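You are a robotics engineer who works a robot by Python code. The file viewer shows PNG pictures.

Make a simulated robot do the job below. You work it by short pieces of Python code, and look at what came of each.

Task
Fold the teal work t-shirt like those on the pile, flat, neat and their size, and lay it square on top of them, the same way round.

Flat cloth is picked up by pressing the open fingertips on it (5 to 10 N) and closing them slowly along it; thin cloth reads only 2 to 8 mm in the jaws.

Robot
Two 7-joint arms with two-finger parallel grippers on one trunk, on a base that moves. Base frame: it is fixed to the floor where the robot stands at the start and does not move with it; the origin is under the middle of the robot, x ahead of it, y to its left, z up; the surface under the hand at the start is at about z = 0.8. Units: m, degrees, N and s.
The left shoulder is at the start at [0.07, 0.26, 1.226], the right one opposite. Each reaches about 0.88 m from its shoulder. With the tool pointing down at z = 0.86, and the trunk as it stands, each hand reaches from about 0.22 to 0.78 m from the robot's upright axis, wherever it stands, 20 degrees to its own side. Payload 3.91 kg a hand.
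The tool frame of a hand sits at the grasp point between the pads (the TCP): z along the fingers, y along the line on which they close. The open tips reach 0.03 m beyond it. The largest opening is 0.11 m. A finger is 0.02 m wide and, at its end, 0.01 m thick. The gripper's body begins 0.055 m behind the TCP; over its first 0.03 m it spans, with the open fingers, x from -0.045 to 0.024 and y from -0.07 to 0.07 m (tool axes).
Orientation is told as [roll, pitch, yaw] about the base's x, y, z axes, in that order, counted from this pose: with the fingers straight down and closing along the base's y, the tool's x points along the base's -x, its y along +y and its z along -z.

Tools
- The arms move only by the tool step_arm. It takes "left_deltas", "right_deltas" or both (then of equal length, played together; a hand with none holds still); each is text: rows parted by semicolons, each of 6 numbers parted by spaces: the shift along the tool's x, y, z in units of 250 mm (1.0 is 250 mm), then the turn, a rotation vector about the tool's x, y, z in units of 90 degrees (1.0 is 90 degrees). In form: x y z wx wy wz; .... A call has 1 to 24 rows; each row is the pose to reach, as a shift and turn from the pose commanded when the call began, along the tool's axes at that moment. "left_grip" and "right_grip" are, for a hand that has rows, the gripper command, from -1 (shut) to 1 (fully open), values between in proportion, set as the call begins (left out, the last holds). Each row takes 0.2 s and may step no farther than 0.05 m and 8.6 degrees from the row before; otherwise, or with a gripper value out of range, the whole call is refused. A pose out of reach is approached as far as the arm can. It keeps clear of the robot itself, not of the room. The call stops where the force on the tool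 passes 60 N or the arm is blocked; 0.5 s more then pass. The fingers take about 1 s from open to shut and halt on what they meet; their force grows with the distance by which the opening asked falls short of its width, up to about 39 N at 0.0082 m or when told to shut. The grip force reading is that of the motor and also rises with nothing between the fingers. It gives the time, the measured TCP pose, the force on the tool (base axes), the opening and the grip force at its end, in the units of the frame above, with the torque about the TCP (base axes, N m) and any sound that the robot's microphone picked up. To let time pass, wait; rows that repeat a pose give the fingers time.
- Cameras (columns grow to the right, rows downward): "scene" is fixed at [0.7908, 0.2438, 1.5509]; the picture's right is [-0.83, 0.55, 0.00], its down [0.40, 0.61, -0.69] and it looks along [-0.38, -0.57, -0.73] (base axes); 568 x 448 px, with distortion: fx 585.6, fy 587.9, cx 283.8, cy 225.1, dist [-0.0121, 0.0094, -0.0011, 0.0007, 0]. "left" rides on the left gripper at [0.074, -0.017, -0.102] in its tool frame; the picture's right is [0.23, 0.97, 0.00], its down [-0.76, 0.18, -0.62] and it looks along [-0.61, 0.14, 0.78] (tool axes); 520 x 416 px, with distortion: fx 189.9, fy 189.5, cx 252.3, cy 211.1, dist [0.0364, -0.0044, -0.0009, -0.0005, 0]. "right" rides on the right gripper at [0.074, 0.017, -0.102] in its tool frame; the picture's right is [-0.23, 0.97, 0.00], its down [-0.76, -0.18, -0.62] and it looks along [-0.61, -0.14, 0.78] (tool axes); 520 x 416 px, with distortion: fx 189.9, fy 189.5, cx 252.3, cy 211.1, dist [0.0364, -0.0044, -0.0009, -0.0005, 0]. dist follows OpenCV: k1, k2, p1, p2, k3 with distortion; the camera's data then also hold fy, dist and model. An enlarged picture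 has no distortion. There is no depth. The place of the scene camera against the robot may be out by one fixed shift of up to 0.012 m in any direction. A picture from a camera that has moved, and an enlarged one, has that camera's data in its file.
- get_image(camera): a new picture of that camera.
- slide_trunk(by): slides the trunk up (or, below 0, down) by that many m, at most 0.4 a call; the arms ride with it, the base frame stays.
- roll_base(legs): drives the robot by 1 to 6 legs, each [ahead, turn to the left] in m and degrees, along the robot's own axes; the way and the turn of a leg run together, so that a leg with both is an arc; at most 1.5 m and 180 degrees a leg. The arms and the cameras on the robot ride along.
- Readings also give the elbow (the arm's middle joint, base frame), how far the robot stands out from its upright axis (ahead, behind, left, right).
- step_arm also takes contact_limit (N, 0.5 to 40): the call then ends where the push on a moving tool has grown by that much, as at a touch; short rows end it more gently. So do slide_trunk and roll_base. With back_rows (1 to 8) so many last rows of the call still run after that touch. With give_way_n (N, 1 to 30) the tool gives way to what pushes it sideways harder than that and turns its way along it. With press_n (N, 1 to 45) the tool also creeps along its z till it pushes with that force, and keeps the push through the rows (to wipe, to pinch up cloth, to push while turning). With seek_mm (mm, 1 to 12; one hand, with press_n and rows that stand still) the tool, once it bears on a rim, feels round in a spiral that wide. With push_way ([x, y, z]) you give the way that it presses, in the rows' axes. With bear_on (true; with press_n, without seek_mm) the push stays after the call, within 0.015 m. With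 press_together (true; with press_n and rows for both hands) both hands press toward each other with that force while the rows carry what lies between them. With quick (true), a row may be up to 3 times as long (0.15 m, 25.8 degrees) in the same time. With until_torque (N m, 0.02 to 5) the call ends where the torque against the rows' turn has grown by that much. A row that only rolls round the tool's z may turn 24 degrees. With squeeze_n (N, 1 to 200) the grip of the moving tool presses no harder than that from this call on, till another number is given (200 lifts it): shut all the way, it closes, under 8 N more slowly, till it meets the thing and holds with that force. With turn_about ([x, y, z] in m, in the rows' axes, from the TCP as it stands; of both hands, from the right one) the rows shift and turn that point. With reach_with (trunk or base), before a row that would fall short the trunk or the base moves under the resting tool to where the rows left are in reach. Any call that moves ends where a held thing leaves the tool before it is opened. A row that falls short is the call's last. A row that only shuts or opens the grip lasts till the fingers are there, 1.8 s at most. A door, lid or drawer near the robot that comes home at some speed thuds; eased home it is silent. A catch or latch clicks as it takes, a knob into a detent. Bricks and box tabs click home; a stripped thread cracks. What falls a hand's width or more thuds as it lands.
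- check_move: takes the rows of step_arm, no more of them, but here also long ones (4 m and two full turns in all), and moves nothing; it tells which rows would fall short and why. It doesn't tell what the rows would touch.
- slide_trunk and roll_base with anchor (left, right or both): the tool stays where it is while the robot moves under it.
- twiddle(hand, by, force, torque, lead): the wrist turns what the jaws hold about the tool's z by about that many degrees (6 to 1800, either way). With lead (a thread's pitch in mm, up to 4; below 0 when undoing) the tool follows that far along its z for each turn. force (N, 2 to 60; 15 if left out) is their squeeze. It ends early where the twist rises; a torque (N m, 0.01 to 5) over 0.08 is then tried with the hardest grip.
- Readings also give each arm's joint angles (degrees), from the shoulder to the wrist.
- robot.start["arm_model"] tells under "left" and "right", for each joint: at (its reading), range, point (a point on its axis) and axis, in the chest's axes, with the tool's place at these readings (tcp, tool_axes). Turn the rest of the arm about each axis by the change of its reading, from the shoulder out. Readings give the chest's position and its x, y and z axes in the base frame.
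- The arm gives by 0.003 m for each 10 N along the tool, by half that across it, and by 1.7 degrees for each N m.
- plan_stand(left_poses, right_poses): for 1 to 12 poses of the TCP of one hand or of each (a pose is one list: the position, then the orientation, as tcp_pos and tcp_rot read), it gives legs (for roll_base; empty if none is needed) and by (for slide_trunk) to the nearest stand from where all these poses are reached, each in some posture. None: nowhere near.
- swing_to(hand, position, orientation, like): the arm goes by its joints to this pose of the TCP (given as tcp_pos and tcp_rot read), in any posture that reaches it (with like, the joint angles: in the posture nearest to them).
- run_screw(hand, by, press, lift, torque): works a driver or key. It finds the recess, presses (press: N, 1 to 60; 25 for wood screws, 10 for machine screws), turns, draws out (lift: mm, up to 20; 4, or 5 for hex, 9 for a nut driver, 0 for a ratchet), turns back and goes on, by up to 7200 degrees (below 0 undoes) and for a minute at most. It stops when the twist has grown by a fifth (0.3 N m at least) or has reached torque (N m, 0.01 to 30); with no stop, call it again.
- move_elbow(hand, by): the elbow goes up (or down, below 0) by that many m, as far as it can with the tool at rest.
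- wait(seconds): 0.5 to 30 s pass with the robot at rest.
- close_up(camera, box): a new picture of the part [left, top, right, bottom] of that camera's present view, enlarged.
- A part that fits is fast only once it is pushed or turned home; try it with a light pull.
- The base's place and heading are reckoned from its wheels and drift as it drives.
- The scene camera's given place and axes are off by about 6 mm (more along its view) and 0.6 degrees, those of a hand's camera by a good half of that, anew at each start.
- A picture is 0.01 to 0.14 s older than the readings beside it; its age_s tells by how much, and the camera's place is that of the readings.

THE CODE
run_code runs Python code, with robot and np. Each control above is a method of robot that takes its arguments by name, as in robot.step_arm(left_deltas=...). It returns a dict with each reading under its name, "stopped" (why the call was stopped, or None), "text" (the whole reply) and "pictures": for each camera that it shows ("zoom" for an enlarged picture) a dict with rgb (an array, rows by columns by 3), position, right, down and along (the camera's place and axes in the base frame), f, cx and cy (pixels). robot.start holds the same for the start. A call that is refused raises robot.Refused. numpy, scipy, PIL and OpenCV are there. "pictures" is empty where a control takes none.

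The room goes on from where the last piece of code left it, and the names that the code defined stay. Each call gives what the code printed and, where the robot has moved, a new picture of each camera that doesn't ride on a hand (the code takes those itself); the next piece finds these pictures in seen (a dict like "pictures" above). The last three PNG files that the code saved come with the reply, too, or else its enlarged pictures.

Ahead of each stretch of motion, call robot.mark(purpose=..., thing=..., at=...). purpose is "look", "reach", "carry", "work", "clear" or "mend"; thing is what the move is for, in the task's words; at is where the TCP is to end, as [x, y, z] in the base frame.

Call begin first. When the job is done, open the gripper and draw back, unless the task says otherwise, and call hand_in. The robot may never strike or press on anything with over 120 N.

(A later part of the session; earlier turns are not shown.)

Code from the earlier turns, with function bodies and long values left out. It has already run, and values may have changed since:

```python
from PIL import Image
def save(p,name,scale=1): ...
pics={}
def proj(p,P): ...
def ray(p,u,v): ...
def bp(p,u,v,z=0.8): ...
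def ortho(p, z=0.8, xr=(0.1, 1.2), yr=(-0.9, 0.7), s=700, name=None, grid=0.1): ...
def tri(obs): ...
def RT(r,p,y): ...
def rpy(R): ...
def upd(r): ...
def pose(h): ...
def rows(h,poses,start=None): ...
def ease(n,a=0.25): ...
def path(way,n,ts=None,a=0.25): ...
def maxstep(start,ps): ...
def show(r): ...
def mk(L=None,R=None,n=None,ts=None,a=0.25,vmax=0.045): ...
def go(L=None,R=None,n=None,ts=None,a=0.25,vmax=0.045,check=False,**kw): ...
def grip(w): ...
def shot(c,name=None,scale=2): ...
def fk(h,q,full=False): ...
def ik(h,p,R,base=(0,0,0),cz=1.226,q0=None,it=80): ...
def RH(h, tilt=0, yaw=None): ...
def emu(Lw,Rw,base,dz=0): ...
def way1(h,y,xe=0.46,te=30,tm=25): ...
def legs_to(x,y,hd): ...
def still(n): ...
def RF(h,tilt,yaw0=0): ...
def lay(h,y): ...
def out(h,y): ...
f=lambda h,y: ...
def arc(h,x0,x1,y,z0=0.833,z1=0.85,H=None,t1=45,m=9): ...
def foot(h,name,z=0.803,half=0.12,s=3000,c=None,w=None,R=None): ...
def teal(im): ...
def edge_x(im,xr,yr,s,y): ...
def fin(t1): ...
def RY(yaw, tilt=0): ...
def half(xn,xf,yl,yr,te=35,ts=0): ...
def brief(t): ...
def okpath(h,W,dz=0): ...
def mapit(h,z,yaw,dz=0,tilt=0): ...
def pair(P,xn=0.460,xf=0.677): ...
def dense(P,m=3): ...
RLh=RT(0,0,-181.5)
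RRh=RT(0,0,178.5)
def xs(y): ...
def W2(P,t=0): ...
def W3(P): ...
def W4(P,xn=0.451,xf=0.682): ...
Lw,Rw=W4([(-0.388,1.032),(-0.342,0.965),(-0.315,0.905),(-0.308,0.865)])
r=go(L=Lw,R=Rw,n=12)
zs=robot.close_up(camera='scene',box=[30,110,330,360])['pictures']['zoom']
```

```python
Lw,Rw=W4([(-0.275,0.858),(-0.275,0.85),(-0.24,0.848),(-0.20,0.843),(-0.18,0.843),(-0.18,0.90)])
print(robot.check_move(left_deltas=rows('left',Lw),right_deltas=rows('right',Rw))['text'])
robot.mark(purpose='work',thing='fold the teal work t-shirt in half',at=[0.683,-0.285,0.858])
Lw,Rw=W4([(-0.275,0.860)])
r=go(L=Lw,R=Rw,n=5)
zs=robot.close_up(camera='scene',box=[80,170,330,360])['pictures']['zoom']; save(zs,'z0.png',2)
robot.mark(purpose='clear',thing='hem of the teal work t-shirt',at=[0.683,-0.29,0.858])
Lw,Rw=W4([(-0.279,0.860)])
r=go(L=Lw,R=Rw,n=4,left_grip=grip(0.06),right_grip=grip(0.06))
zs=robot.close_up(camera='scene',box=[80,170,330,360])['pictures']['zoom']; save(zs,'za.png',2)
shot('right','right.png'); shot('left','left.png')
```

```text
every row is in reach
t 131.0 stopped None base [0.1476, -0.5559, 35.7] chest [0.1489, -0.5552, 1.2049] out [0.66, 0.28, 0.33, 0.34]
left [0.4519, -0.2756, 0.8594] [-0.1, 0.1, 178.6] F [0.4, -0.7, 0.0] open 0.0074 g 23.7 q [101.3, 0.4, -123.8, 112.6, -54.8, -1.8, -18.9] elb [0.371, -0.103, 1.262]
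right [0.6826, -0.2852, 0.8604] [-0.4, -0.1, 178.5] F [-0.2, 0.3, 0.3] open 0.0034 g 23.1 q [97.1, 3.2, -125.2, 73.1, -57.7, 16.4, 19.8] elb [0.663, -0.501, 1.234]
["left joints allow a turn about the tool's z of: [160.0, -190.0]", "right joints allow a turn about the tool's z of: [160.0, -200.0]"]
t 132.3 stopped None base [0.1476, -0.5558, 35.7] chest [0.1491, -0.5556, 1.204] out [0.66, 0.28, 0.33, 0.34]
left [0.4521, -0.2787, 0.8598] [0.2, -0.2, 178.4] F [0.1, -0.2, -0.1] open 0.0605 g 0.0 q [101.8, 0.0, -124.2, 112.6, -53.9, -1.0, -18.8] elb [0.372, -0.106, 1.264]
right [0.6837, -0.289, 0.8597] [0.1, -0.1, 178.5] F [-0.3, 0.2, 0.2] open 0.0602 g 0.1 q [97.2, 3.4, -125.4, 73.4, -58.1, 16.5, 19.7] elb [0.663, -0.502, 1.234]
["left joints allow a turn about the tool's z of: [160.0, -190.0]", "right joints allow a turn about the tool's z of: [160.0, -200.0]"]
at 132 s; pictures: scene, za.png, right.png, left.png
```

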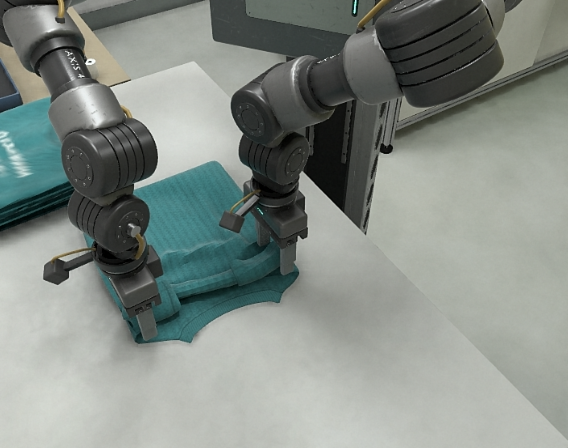

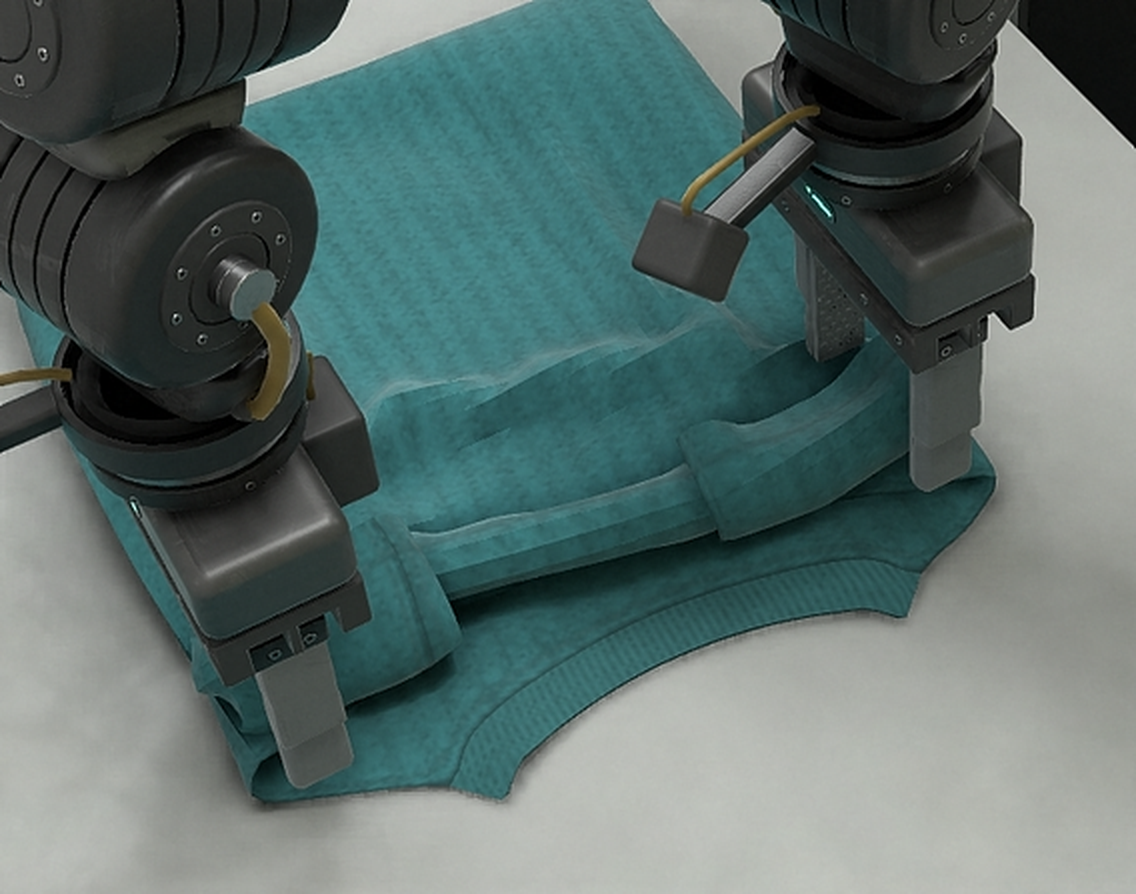

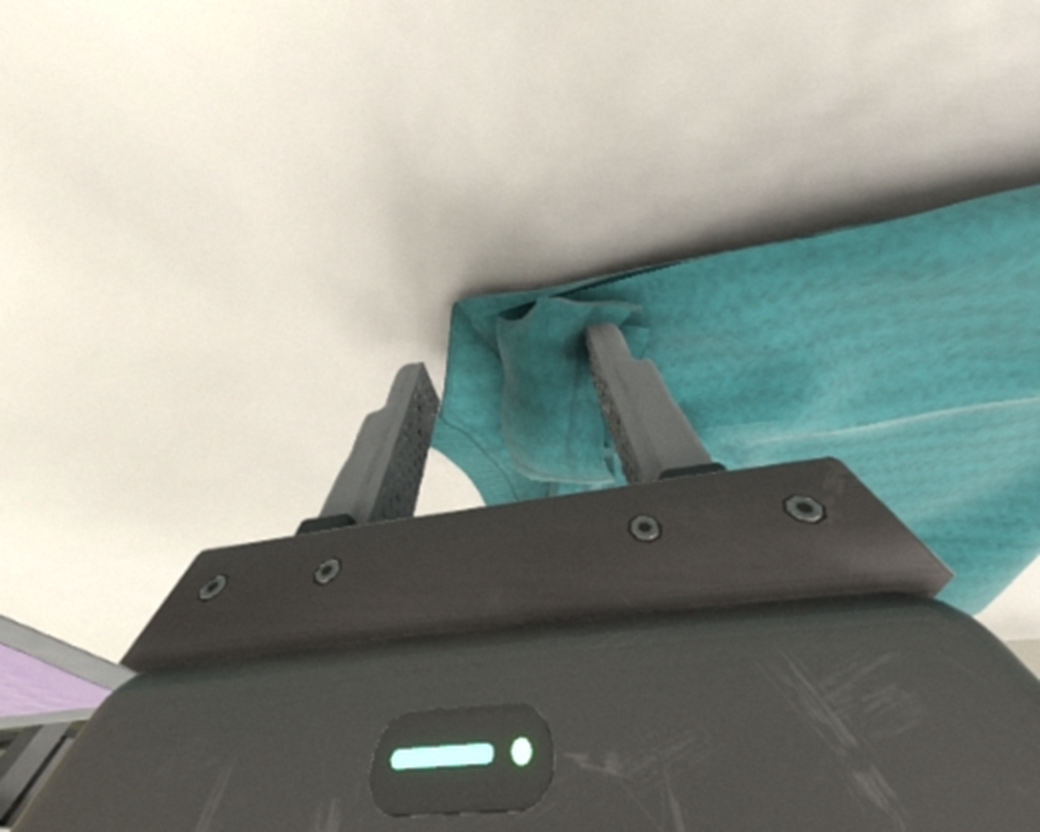

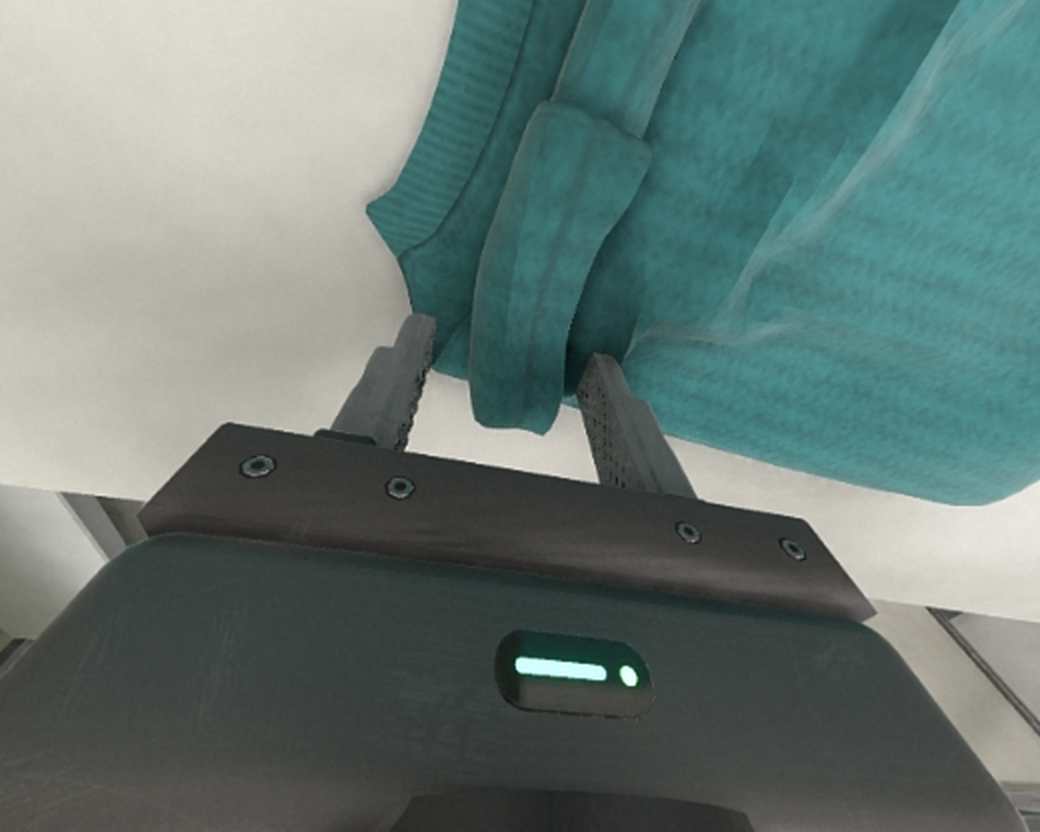

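```python
robot.mark(purpose='work',thing='smooth the hem of the teal work t-shirt',at=[0.68,-0.19,0.845])
Lw=[([0.456,-0.279,0.858],RLh),([0.46,-0.280,0.854],RLh),([0.46,-0.280,0.851],RLh)]
Rw=[([0.68,-0.291,0.875],RRh),([0.673,-0.298,0.872],RRh),([0.672,-0.300,0.851],RRh)]
r=go(L=Lw,R=Rw,ts=[0,1,2,3],n=6,right_grip=grip(0.105))
shot('right','r0.png')
Lw=[([0.461,-0.25,0.8495],RLh),([0.462,-0.215,0.846],RLh),([0.463,-0.18,0.843],RLh)]
Rw=[([0.673,-0.266,0.8495],RRh),([0.674,-0.228,0.846],RRh),([0.675,-0.19,0.843],RRh)]
r=go(L=Lw,R=Rw,ts=[0,1,2,3],n=10,right_grip=grip(0.06))
zs=robot.close_up(camera='scene',box=[80,170,350,380])['pictures']['zoom']; save(zs,'za.png',2)
shot('right','right.png'); shot('left','left.png')
```

```text
t 134.0 stopped None base [0.1476, -0.5558, 35.7] chest [0.1491, -0.5553, 1.2041] out [0.65, 0.28, 0.33, 0.34]
left [0.46, -0.28, 0.8514] [0.2, 0.1, 178.3] F [-0.4, 0.0, 0.2] open 0.0605 g 0.0 q [100.7, -0.9, -124.7, 110.4, -53.6, -1.3, -19.9] elb [0.376, -0.11, 1.257]
right [0.672, -0.2997, 0.8507] [0.1, -0.1, 178.4] F [-0.2, 0.3, -0.1] open 0.1053 g 0.1 q [97.0, 4.6, -125.6, 78.0, -56.9, 13.8, 22.5] elb [0.668, -0.509, 1.232]
["left joints allow a turn about the tool's z of: [160.0, -190.0]", "right joints allow a turn about the tool's z of: [160.0, -200.0]"]
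t 136.6 stopped None base [0.1476, -0.5559, 35.7] chest [0.1489, -0.5552, 1.2037] out [0.71, 0.28, 0.38, 0.33]
left [0.4621, -0.1794, 0.843] [0.1, 0.1, 178.3] F [0.1, -0.5, 0.3] open 0.0605 g 0.1 q [99.4, 11.5, -126.8, 105.1, -53.9, 0.4, -36.7] elb [0.327, -0.044, 1.247]
right [0.6743, -0.19, 0.8432] [-0.2, 0.2, 178.3] F [-0.2, 0.4, -0.2] open 0.0603 g 0.1 q [88.8, -17.8, -135.5, 33.8, -59.5, 35.0, 9.5] elb [0.564, -0.409, 1.174]
["left joints allow a turn about the tool's z of: [140.0, -210.0]", "right joints allow a turn about the tool's z of: [170.0, -190.0]"]
at 137 s; pictures: scene, za.png, right.png, left.png
```

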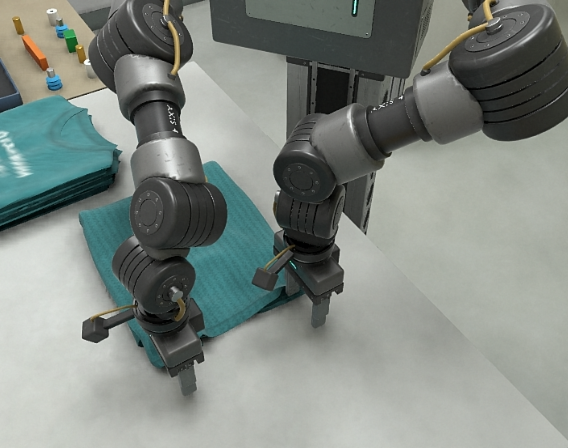

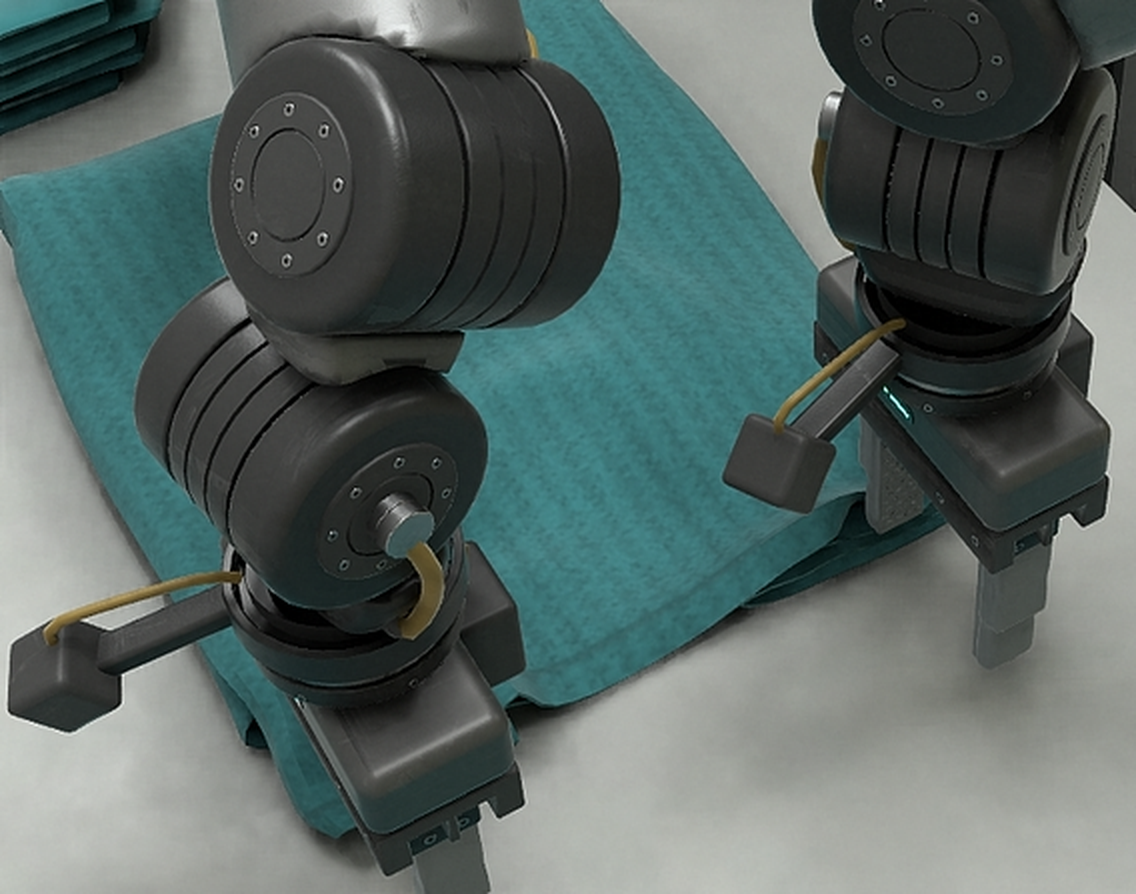

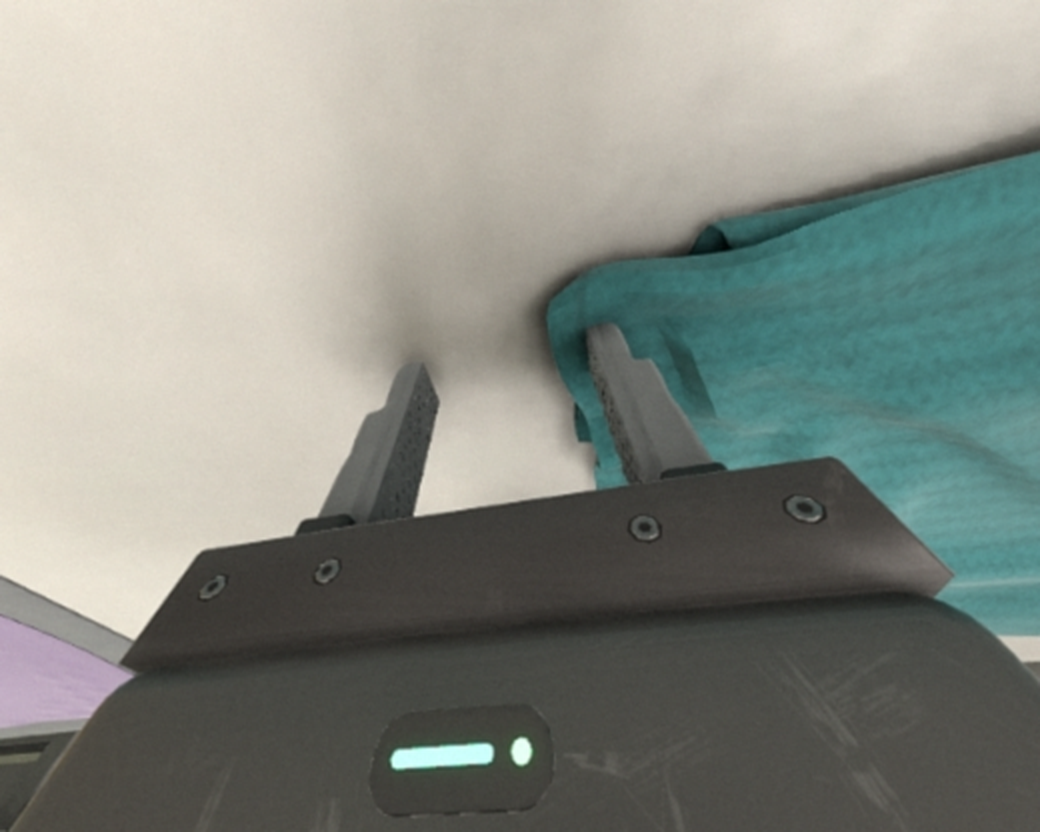

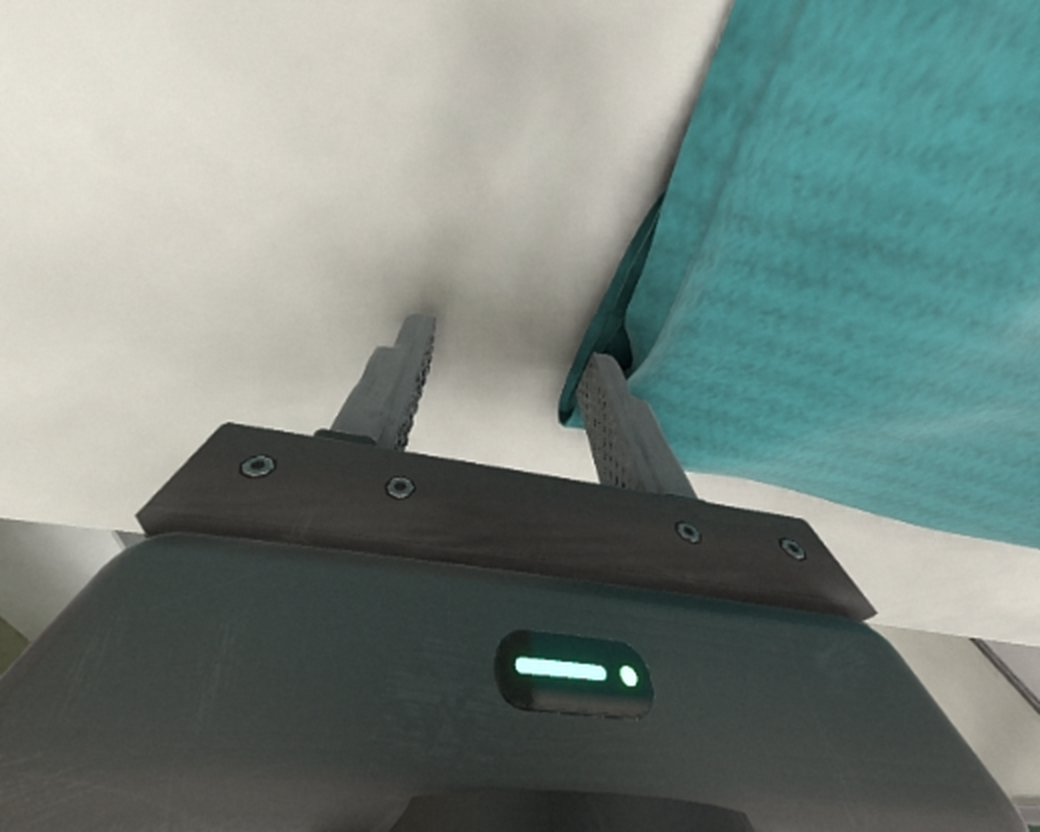

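```python
robot.mark(purpose='reach',thing='fold end of the teal work t-shirt',at=[0.77,-0.50,1.0])
Lw=[([0.462,-0.178,0.875],RLh),([0.455,-0.21,0.95],RT(0,0,-176)),([0.43,-0.30,1.0],RT(0,0,-162))]
Rw=[([0.674,-0.19,0.875],RRh),([0.675,-0.21,0.95],RT(0,0,184)),([0.665,-0.26,1.0],RT(0,0,198))]
go(L=Lw,R=Rw,n=9,check=True)
r=go(L=Lw,R=Rw,n=9)
shot('left','l0.png'); shot('right','r0.png'); pics6=dict(pics)
r=upd(robot.roll_base(legs=[[0,-23]])); show(r)
zs=robot.close_up(camera='scene',box=[50,130,350,390])['pictures']['zoom']; save(zs,'za.png',2)
shot('right','right.png'); shot('left','left.png'); shot('scene'); pics7=dict(pics)
```

```text
9 [[0.034, 4.236], [0.029, 4.787]] every row is in reach
t 138.9 stopped None base [0.1476, -0.5558, 35.7] chest [0.1488, -0.5546, 1.2049] out [0.68, 0.28, 0.34, 0.33]
left [0.4308, -0.3004, 0.9995] [-0.1, 0.1, -162.0] F [-0.1, -0.2, -0.1] open 0.0605 g 0.0 q [116.1, 3.7, -107.9, 124.1, -62.5, 12.8, 11.6] elb [0.3361, -0.106, 1.363]
right [0.6651, -0.2588, 1.0001] [0.3, -0.1, -161.7] F [-0.1, 0.3, -0.1] open 0.0603 g 0.2 q [110.7, 0.2, -119.9, 73.4, -67.3, 28.3, 0.8] elb [0.635, -0.495, 1.324]
["left joints allow a turn about the tool's z of: [180.0, -160.0]", "right joints allow a turn about the tool's z of: [180.0, -190.0]"]
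t 140.9 stopped None base [0.1477, -0.5545, 12.6] chest [0.1493, -0.5562, 1.2049] out [0.68, 0.28, 0.33, 0.33]
left [0.5085, -0.4335, 1.0] [-0.2, 0.1, 174.8] F [0.0, -0.2, -0.1] open 0.0605 g 0.0 q [116.1, 3.8, -107.9, 124.1, -62.5, 12.9, 11.5] elb [0.498, -0.216, 1.364]
right [0.7408, -0.488, 0.9997] [0.3, -0.2, 175.0] F [0.0, 0.1, -0.1] open 0.0603 g 0.1 q [110.6, 0.2, -120.0, 73.2, -67.4, 28.3, 0.7] elb [0.619, -0.691, 1.324]
at 141 s; pictures: scene, za.png, right.png, left.png
```

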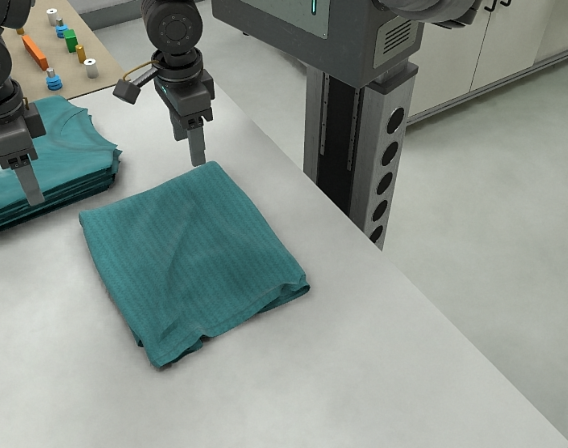

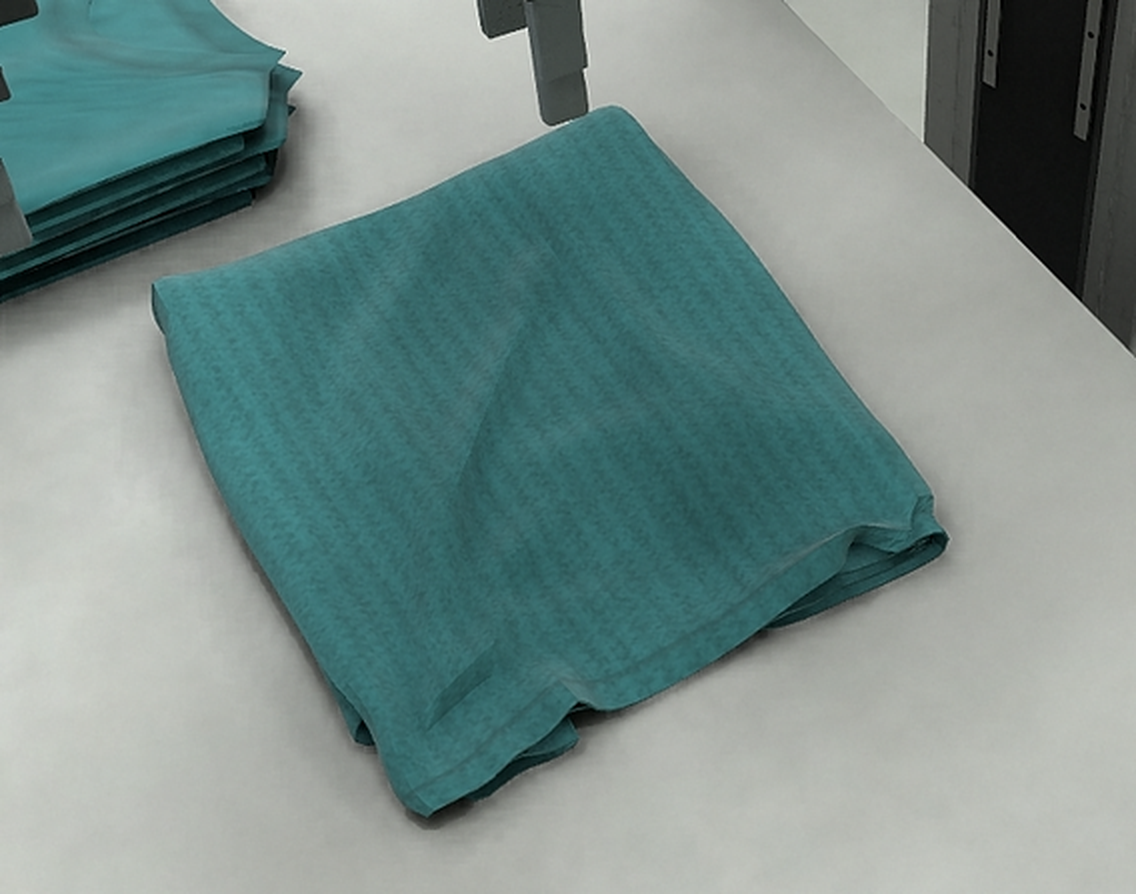

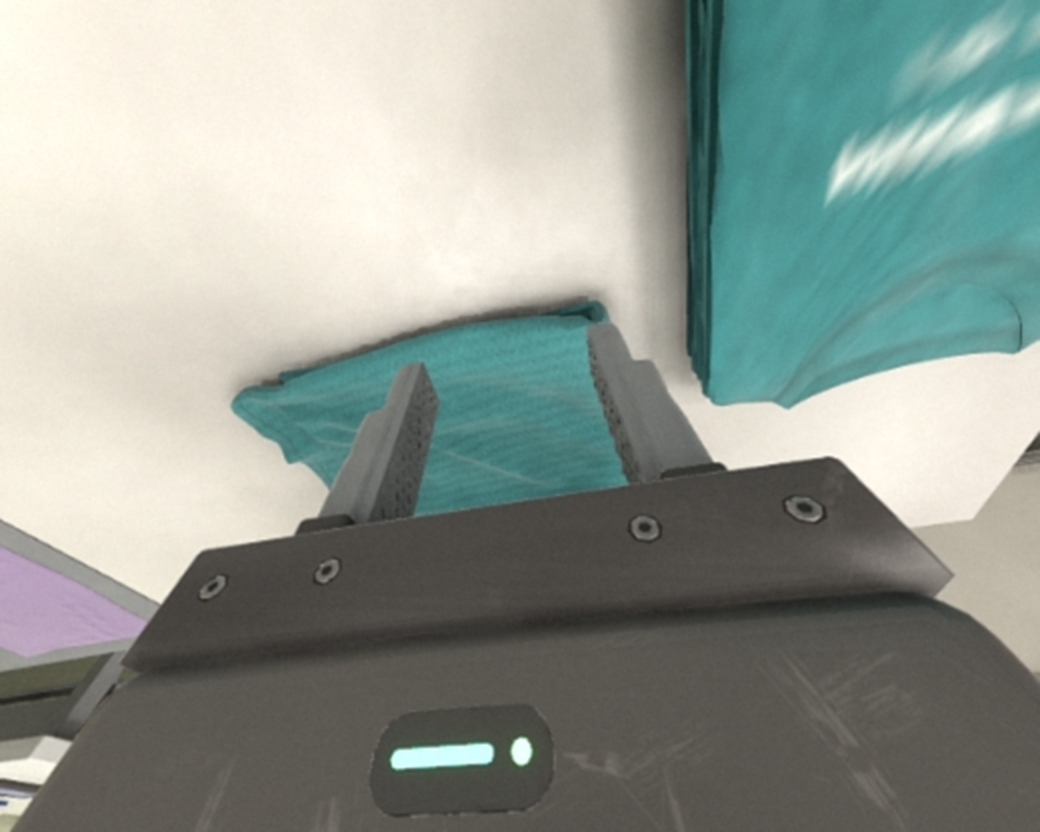

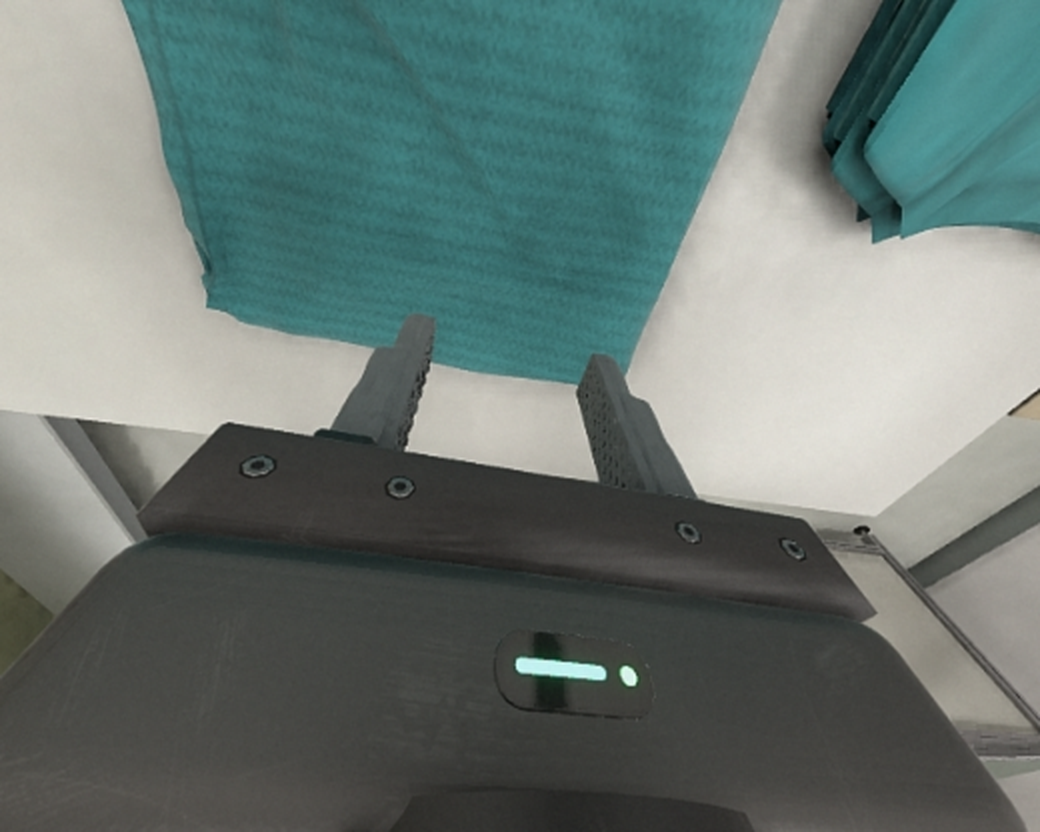

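```python
zr=robot.close_up(camera='right',box=[230,125,340,200])['pictures']['zoom']; save(zr,'zb.png',2)
zs2=robot.close_up(camera='scene',box=[65,185,145,265])['pictures']['zoom']; save(zs2,'zc.png',1.5)
ims=[ortho(p,z=0.815,xr=(0.38,0.75),yr=(-0.63,-0.15),s=1300,name='t%d.png'%i,grid=0.05) for i,p in enumerate([pics7['scene'],pics7['left'],pics7['right'],pics6['right']])]
T=[Image.open('t%d.png'%i) for i in range(4)]; w,h=T[0].size
M=Image.new('RGB',(2*w,2*h))
for i,t in enumerate(T): M.paste(t,((i%2)*w,(i//2)*h))
M.save('m.png')
print([p['position'] for p in [pics7['left'],pics7['right'],pics6['right'],pics6['left']]])
```

```text
[array([ 0.5836, -0.4237,  1.1025]), array([ 0.8139, -0.5112,  1.1021]), array([ 0.7412, -0.2514,  1.1027]), array([ 0.4957, -0.262 ,  1.102 ])]
at 141 s; pictures: t2.png, t3.png, m.png
```

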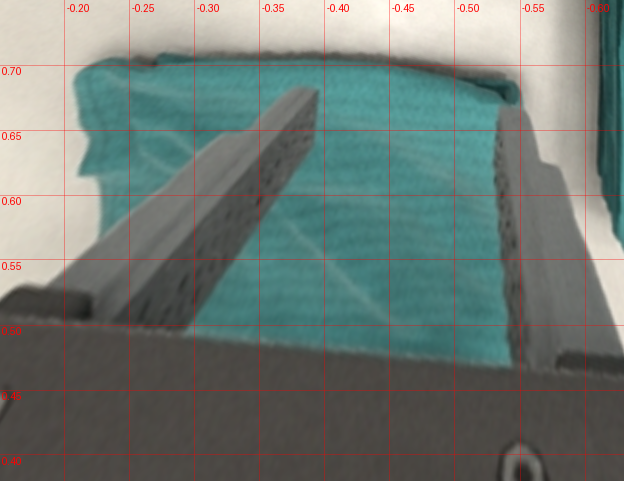

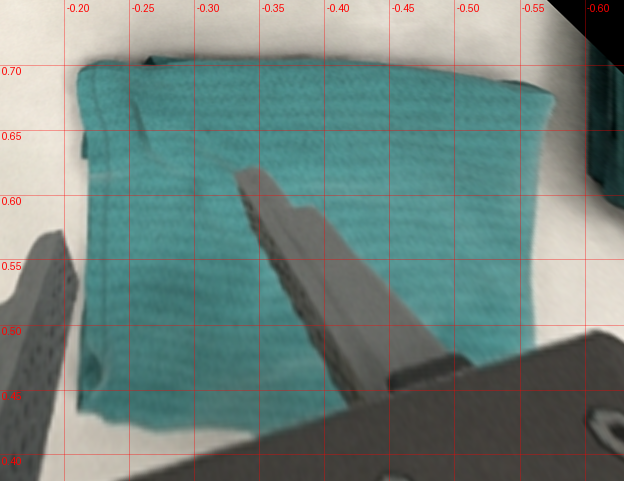

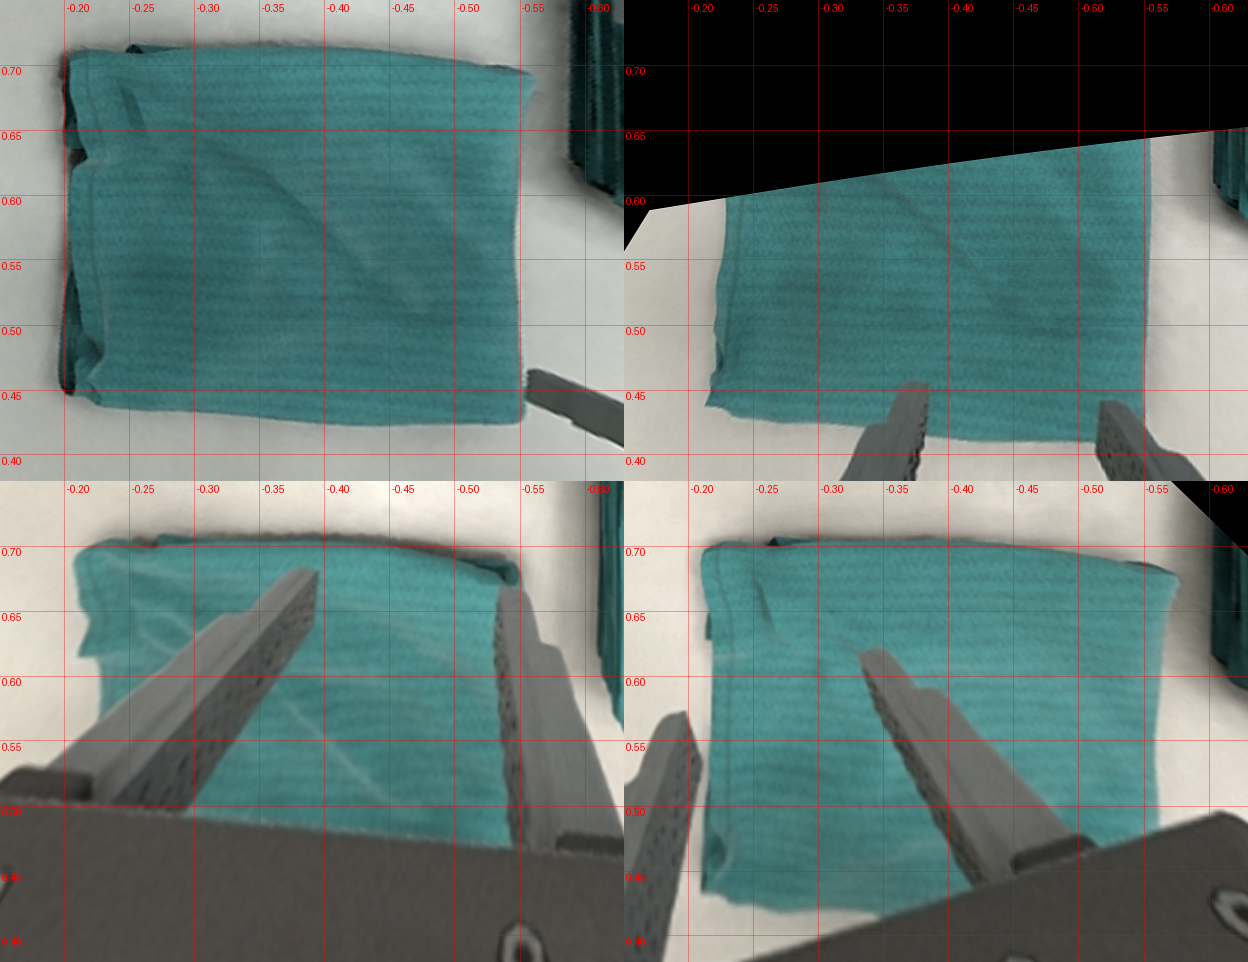

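View /workdir/runs/start0/zb.png

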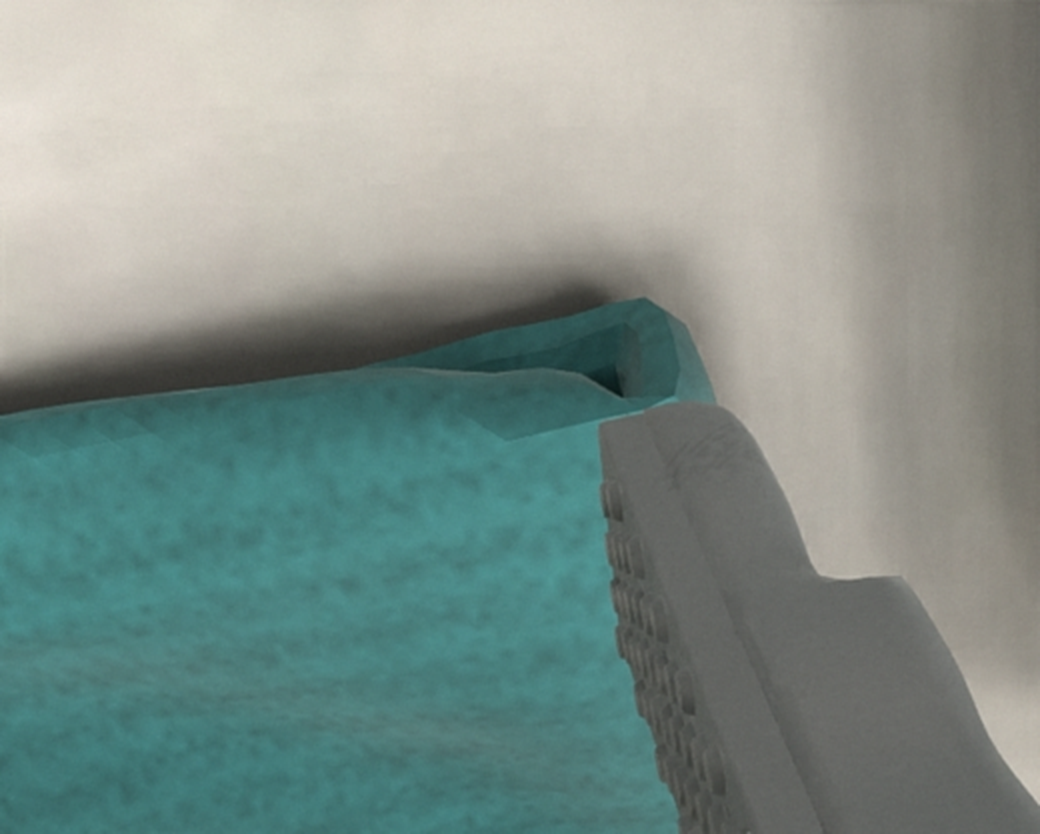

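View /workdir/runs/start0/zc.png

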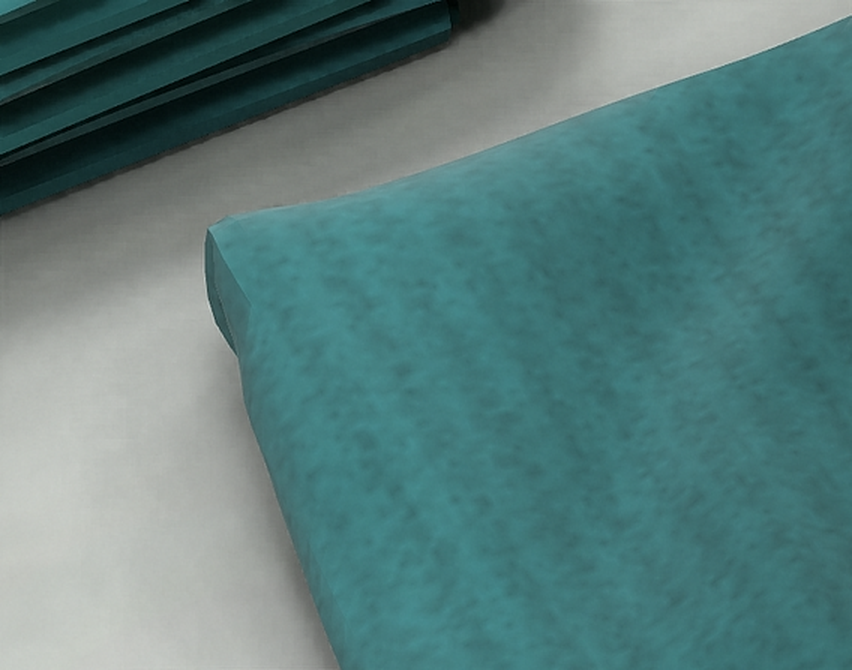

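```python
RLh=RT(0,0,-181.5); RRh=RT(0,0,178.5)
robot.mark(purpose='reach',thing='fold end of the teal work t-shirt',at=[0.663,-0.5195,0.847])
Lw=[([0.452,-0.515,0.92],RLh),([0.445,-0.5235,0.885],RLh)]
Rw=[([0.672,-0.517,0.92],RRh),([0.663,-0.5195,0.885],RRh)]
go(L=Lw,R=Rw,ts=[0,3,4.3],n=8,check=True)
r=go(L=Lw,R=Rw,ts=[0,3,4.3],n=8,left_grip=grip(0.058),right_grip=grip(0.066))
shot('left','left.png'); shot('right','right.png'); foot('left','fl.png',z=0.825); foot('right','fr.png',z=0.825)
A=Image.open('fl.png');B=Image.open('fr.png');M=Image.new('RGB',(A.width*2,A.height));M.paste(A,(0,0));M.paste(B,(A.width,0));M.save('m.png')
shot('left','left.png'); shot('right','right.png')
```

```text
8 [[0.033, 0.872], [0.028, 0.827]] every row is in reach
t 142.8 stopped None base [0.1477, -0.5545, 12.7] chest [0.1492, -0.5555, 1.2052] out [0.6, 0.28, 0.33, 0.35]
left [0.4453, -0.5228, 0.8849] [0.1, 0.2, 178.3] F [0.0, -0.3, 0.0] open 0.0574 g 0.0 q [102.0, -16.0, -113.8, 120.9, -60.8, -3.5, 29.3] elb [0.532, -0.339, 1.267]
right [0.6623, -0.5188, 0.8845] [0.0, 0.0, 178.6] F [0.0, 0.3, -0.1] open 0.0662 g 0.0 q [99.8, 6.9, -118.4, 95.2, -62.1, 7.4, 11.6] elb [0.645, -0.73, 1.255]
["left joints allow a turn about the tool's z of: [200.0, -140.0]", "right joints allow a turn about the tool's z of: [160.0, -190.0]"]
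at 143 s; pictures: scene, m.png, left.png, right.png
```

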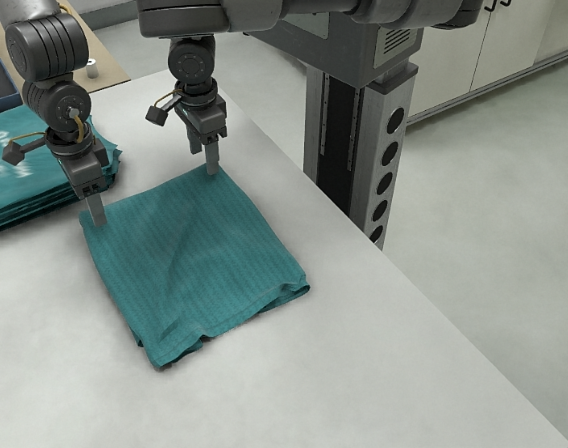

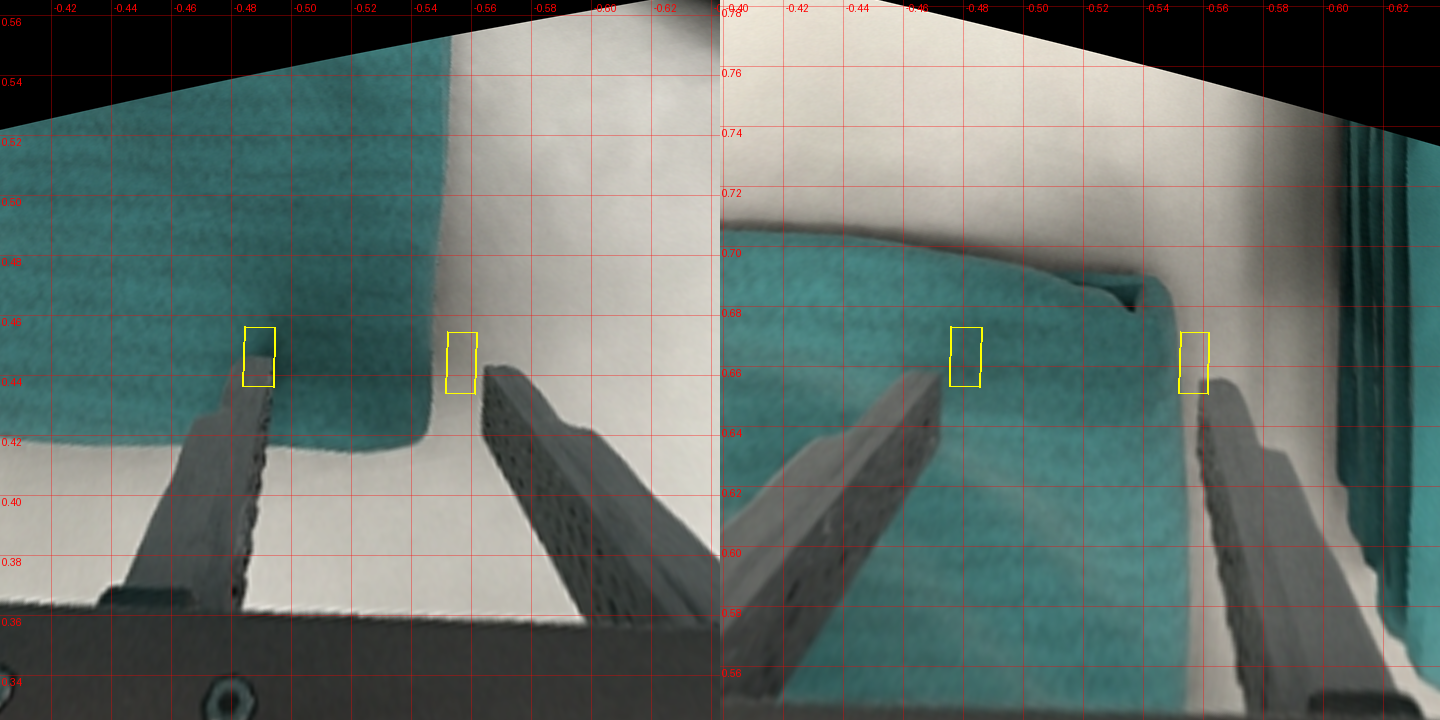

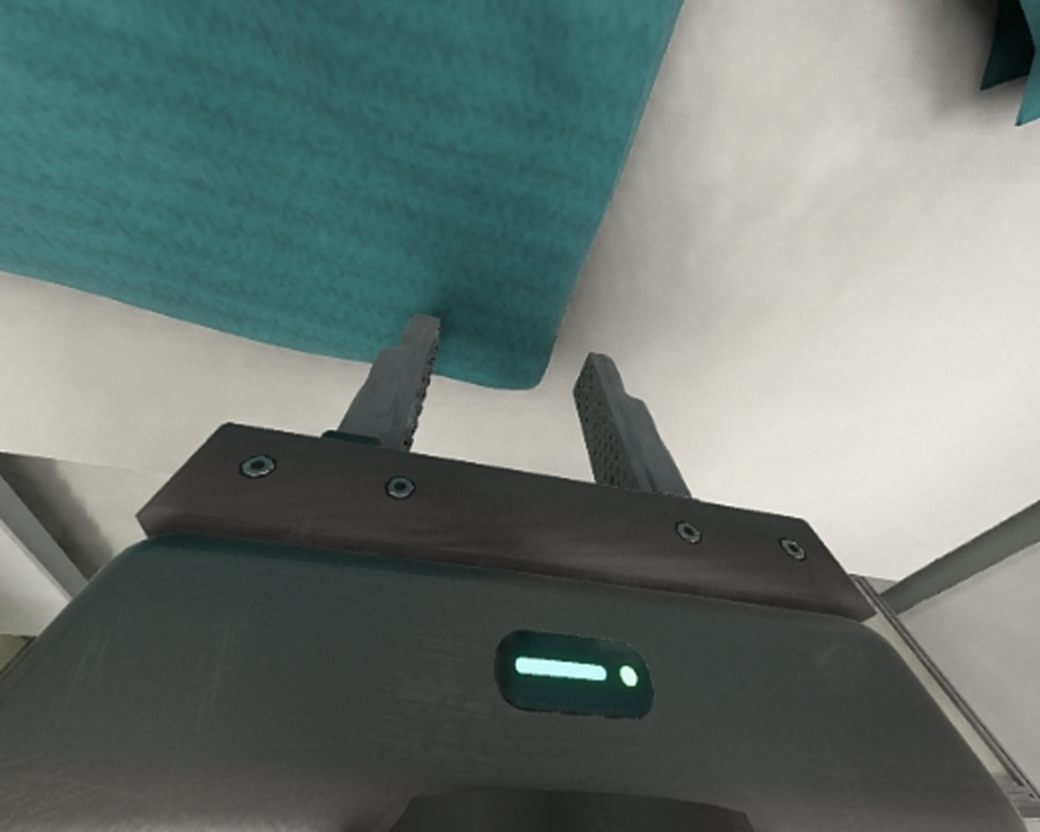

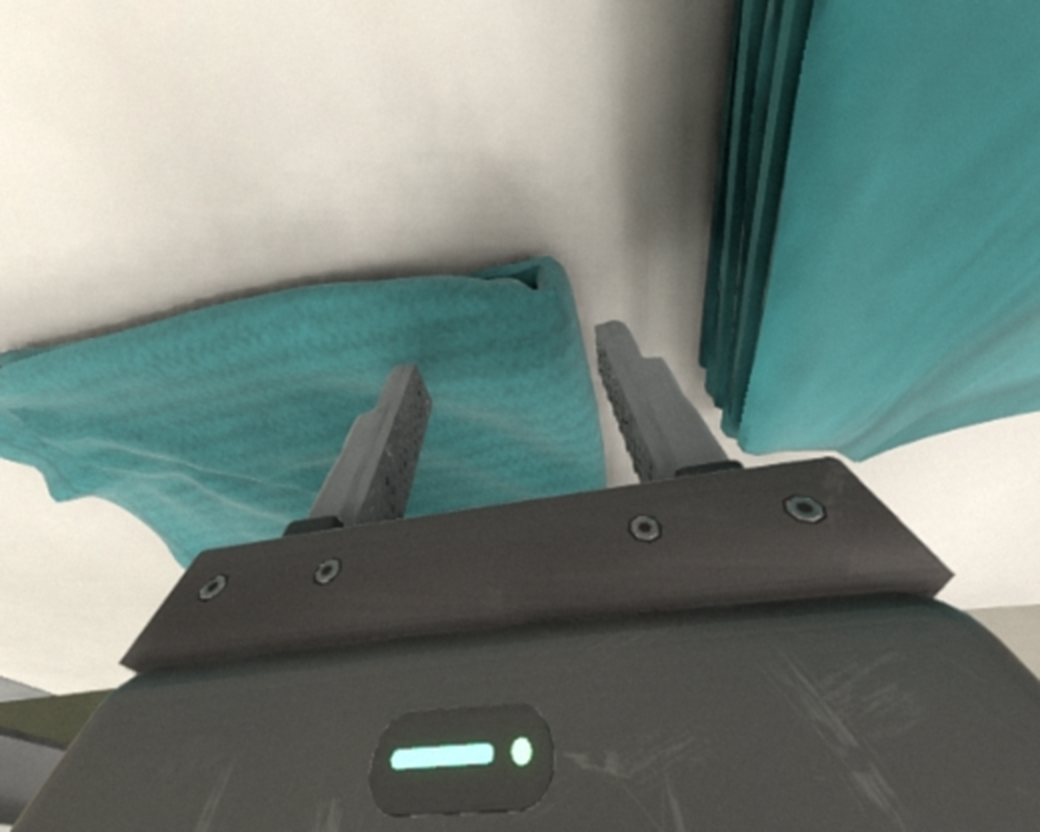

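```python
robot.mark(purpose='work',thing='fold end of the teal work t-shirt',at=[0.663,-0.5205,0.847])
r=go(L=[([0.444,-0.5225,0.847],RLh)],R=[([0.663,-0.5205,0.847],RRh)],n=5)
shot('left','l0.png'); shot('right','r0.png')
r=upd(robot.step_arm(left_deltas=still(1),right_deltas=still(1),left_grip=-1,right_grip=-1,squeeze_n=7.5)); show(r)
zl=robot.close_up(camera='left',box=[180,90,350,240])['pictures']['zoom']; save(zl,'zb.png',1.5)
zr=robot.close_up(camera='right',box=[170,110,340,260])['pictures']['zoom']; save(zr,'zc.png',1.5)
zs=robot.close_up(camera='scene',box=[50,130,350,390])['pictures']['zoom']; save(zs,'za.png',2)
```

```text
t 144.2 stopped None base [0.1477, -0.5545, 12.7] chest [0.1489, -0.5556, 1.2051] out [0.6, 0.28, 0.33, 0.34]
left [0.4433, -0.5226, 0.8478] [0.0, 0.0, 178.7] F [0.2, 0.0, 1.2] open 0.0574 g 0.4 q [94.6, -15.8, -115.7, 117.7, -63.9, -8.1, 26.8] elb [0.537, -0.336, 1.22]
right [0.6631, -0.521, 0.8477] [0.0, 0.0, 178.6] F [0.0, 0.3, 0.3] open 0.0662 g 0.0 q [96.3, 6.0, -121.3, 92.6, -59.2, 4.9, 10.1] elb [0.646, -0.725, 1.231]
["left joints allow a turn about the tool's z of: [200.0, -140.0]", "right joints allow a turn about the tool's z of: [170.0, -190.0]"]
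t 148.4 stopped None base [0.1477, -0.5545, 12.7] chest [0.1489, -0.5555, 1.205] out [0.6, 0.28, 0.33, 0.34]
left [0.4434, -0.523, 0.8477] [-0.1, -0.2, 178.7] F [0.2, -0.2, 1.0] open 0.0117 g 6.7 q [94.5, -16.0, -115.6, 117.4, -64.0, -7.8, 26.7] elb [0.537, -0.337, 1.22]
right [0.6633, -0.5205, 0.8483] [0.0, 0.0, 178.4] F [-0.6, 0.4, 0.9] open 0.0104 g 8.8 q [96.3, 6.1, -121.1, 92.6, -59.3, 4.9, 10.3] elb [0.646, -0.725, 1.231]
["left joints allow a turn about the tool's z of: [200.0, -140.0]", "right joints allow a turn about the tool's z of: [170.0, -190.0]"]
at 150 s; pictures: scene, zb.png, zc.png, za.png
```

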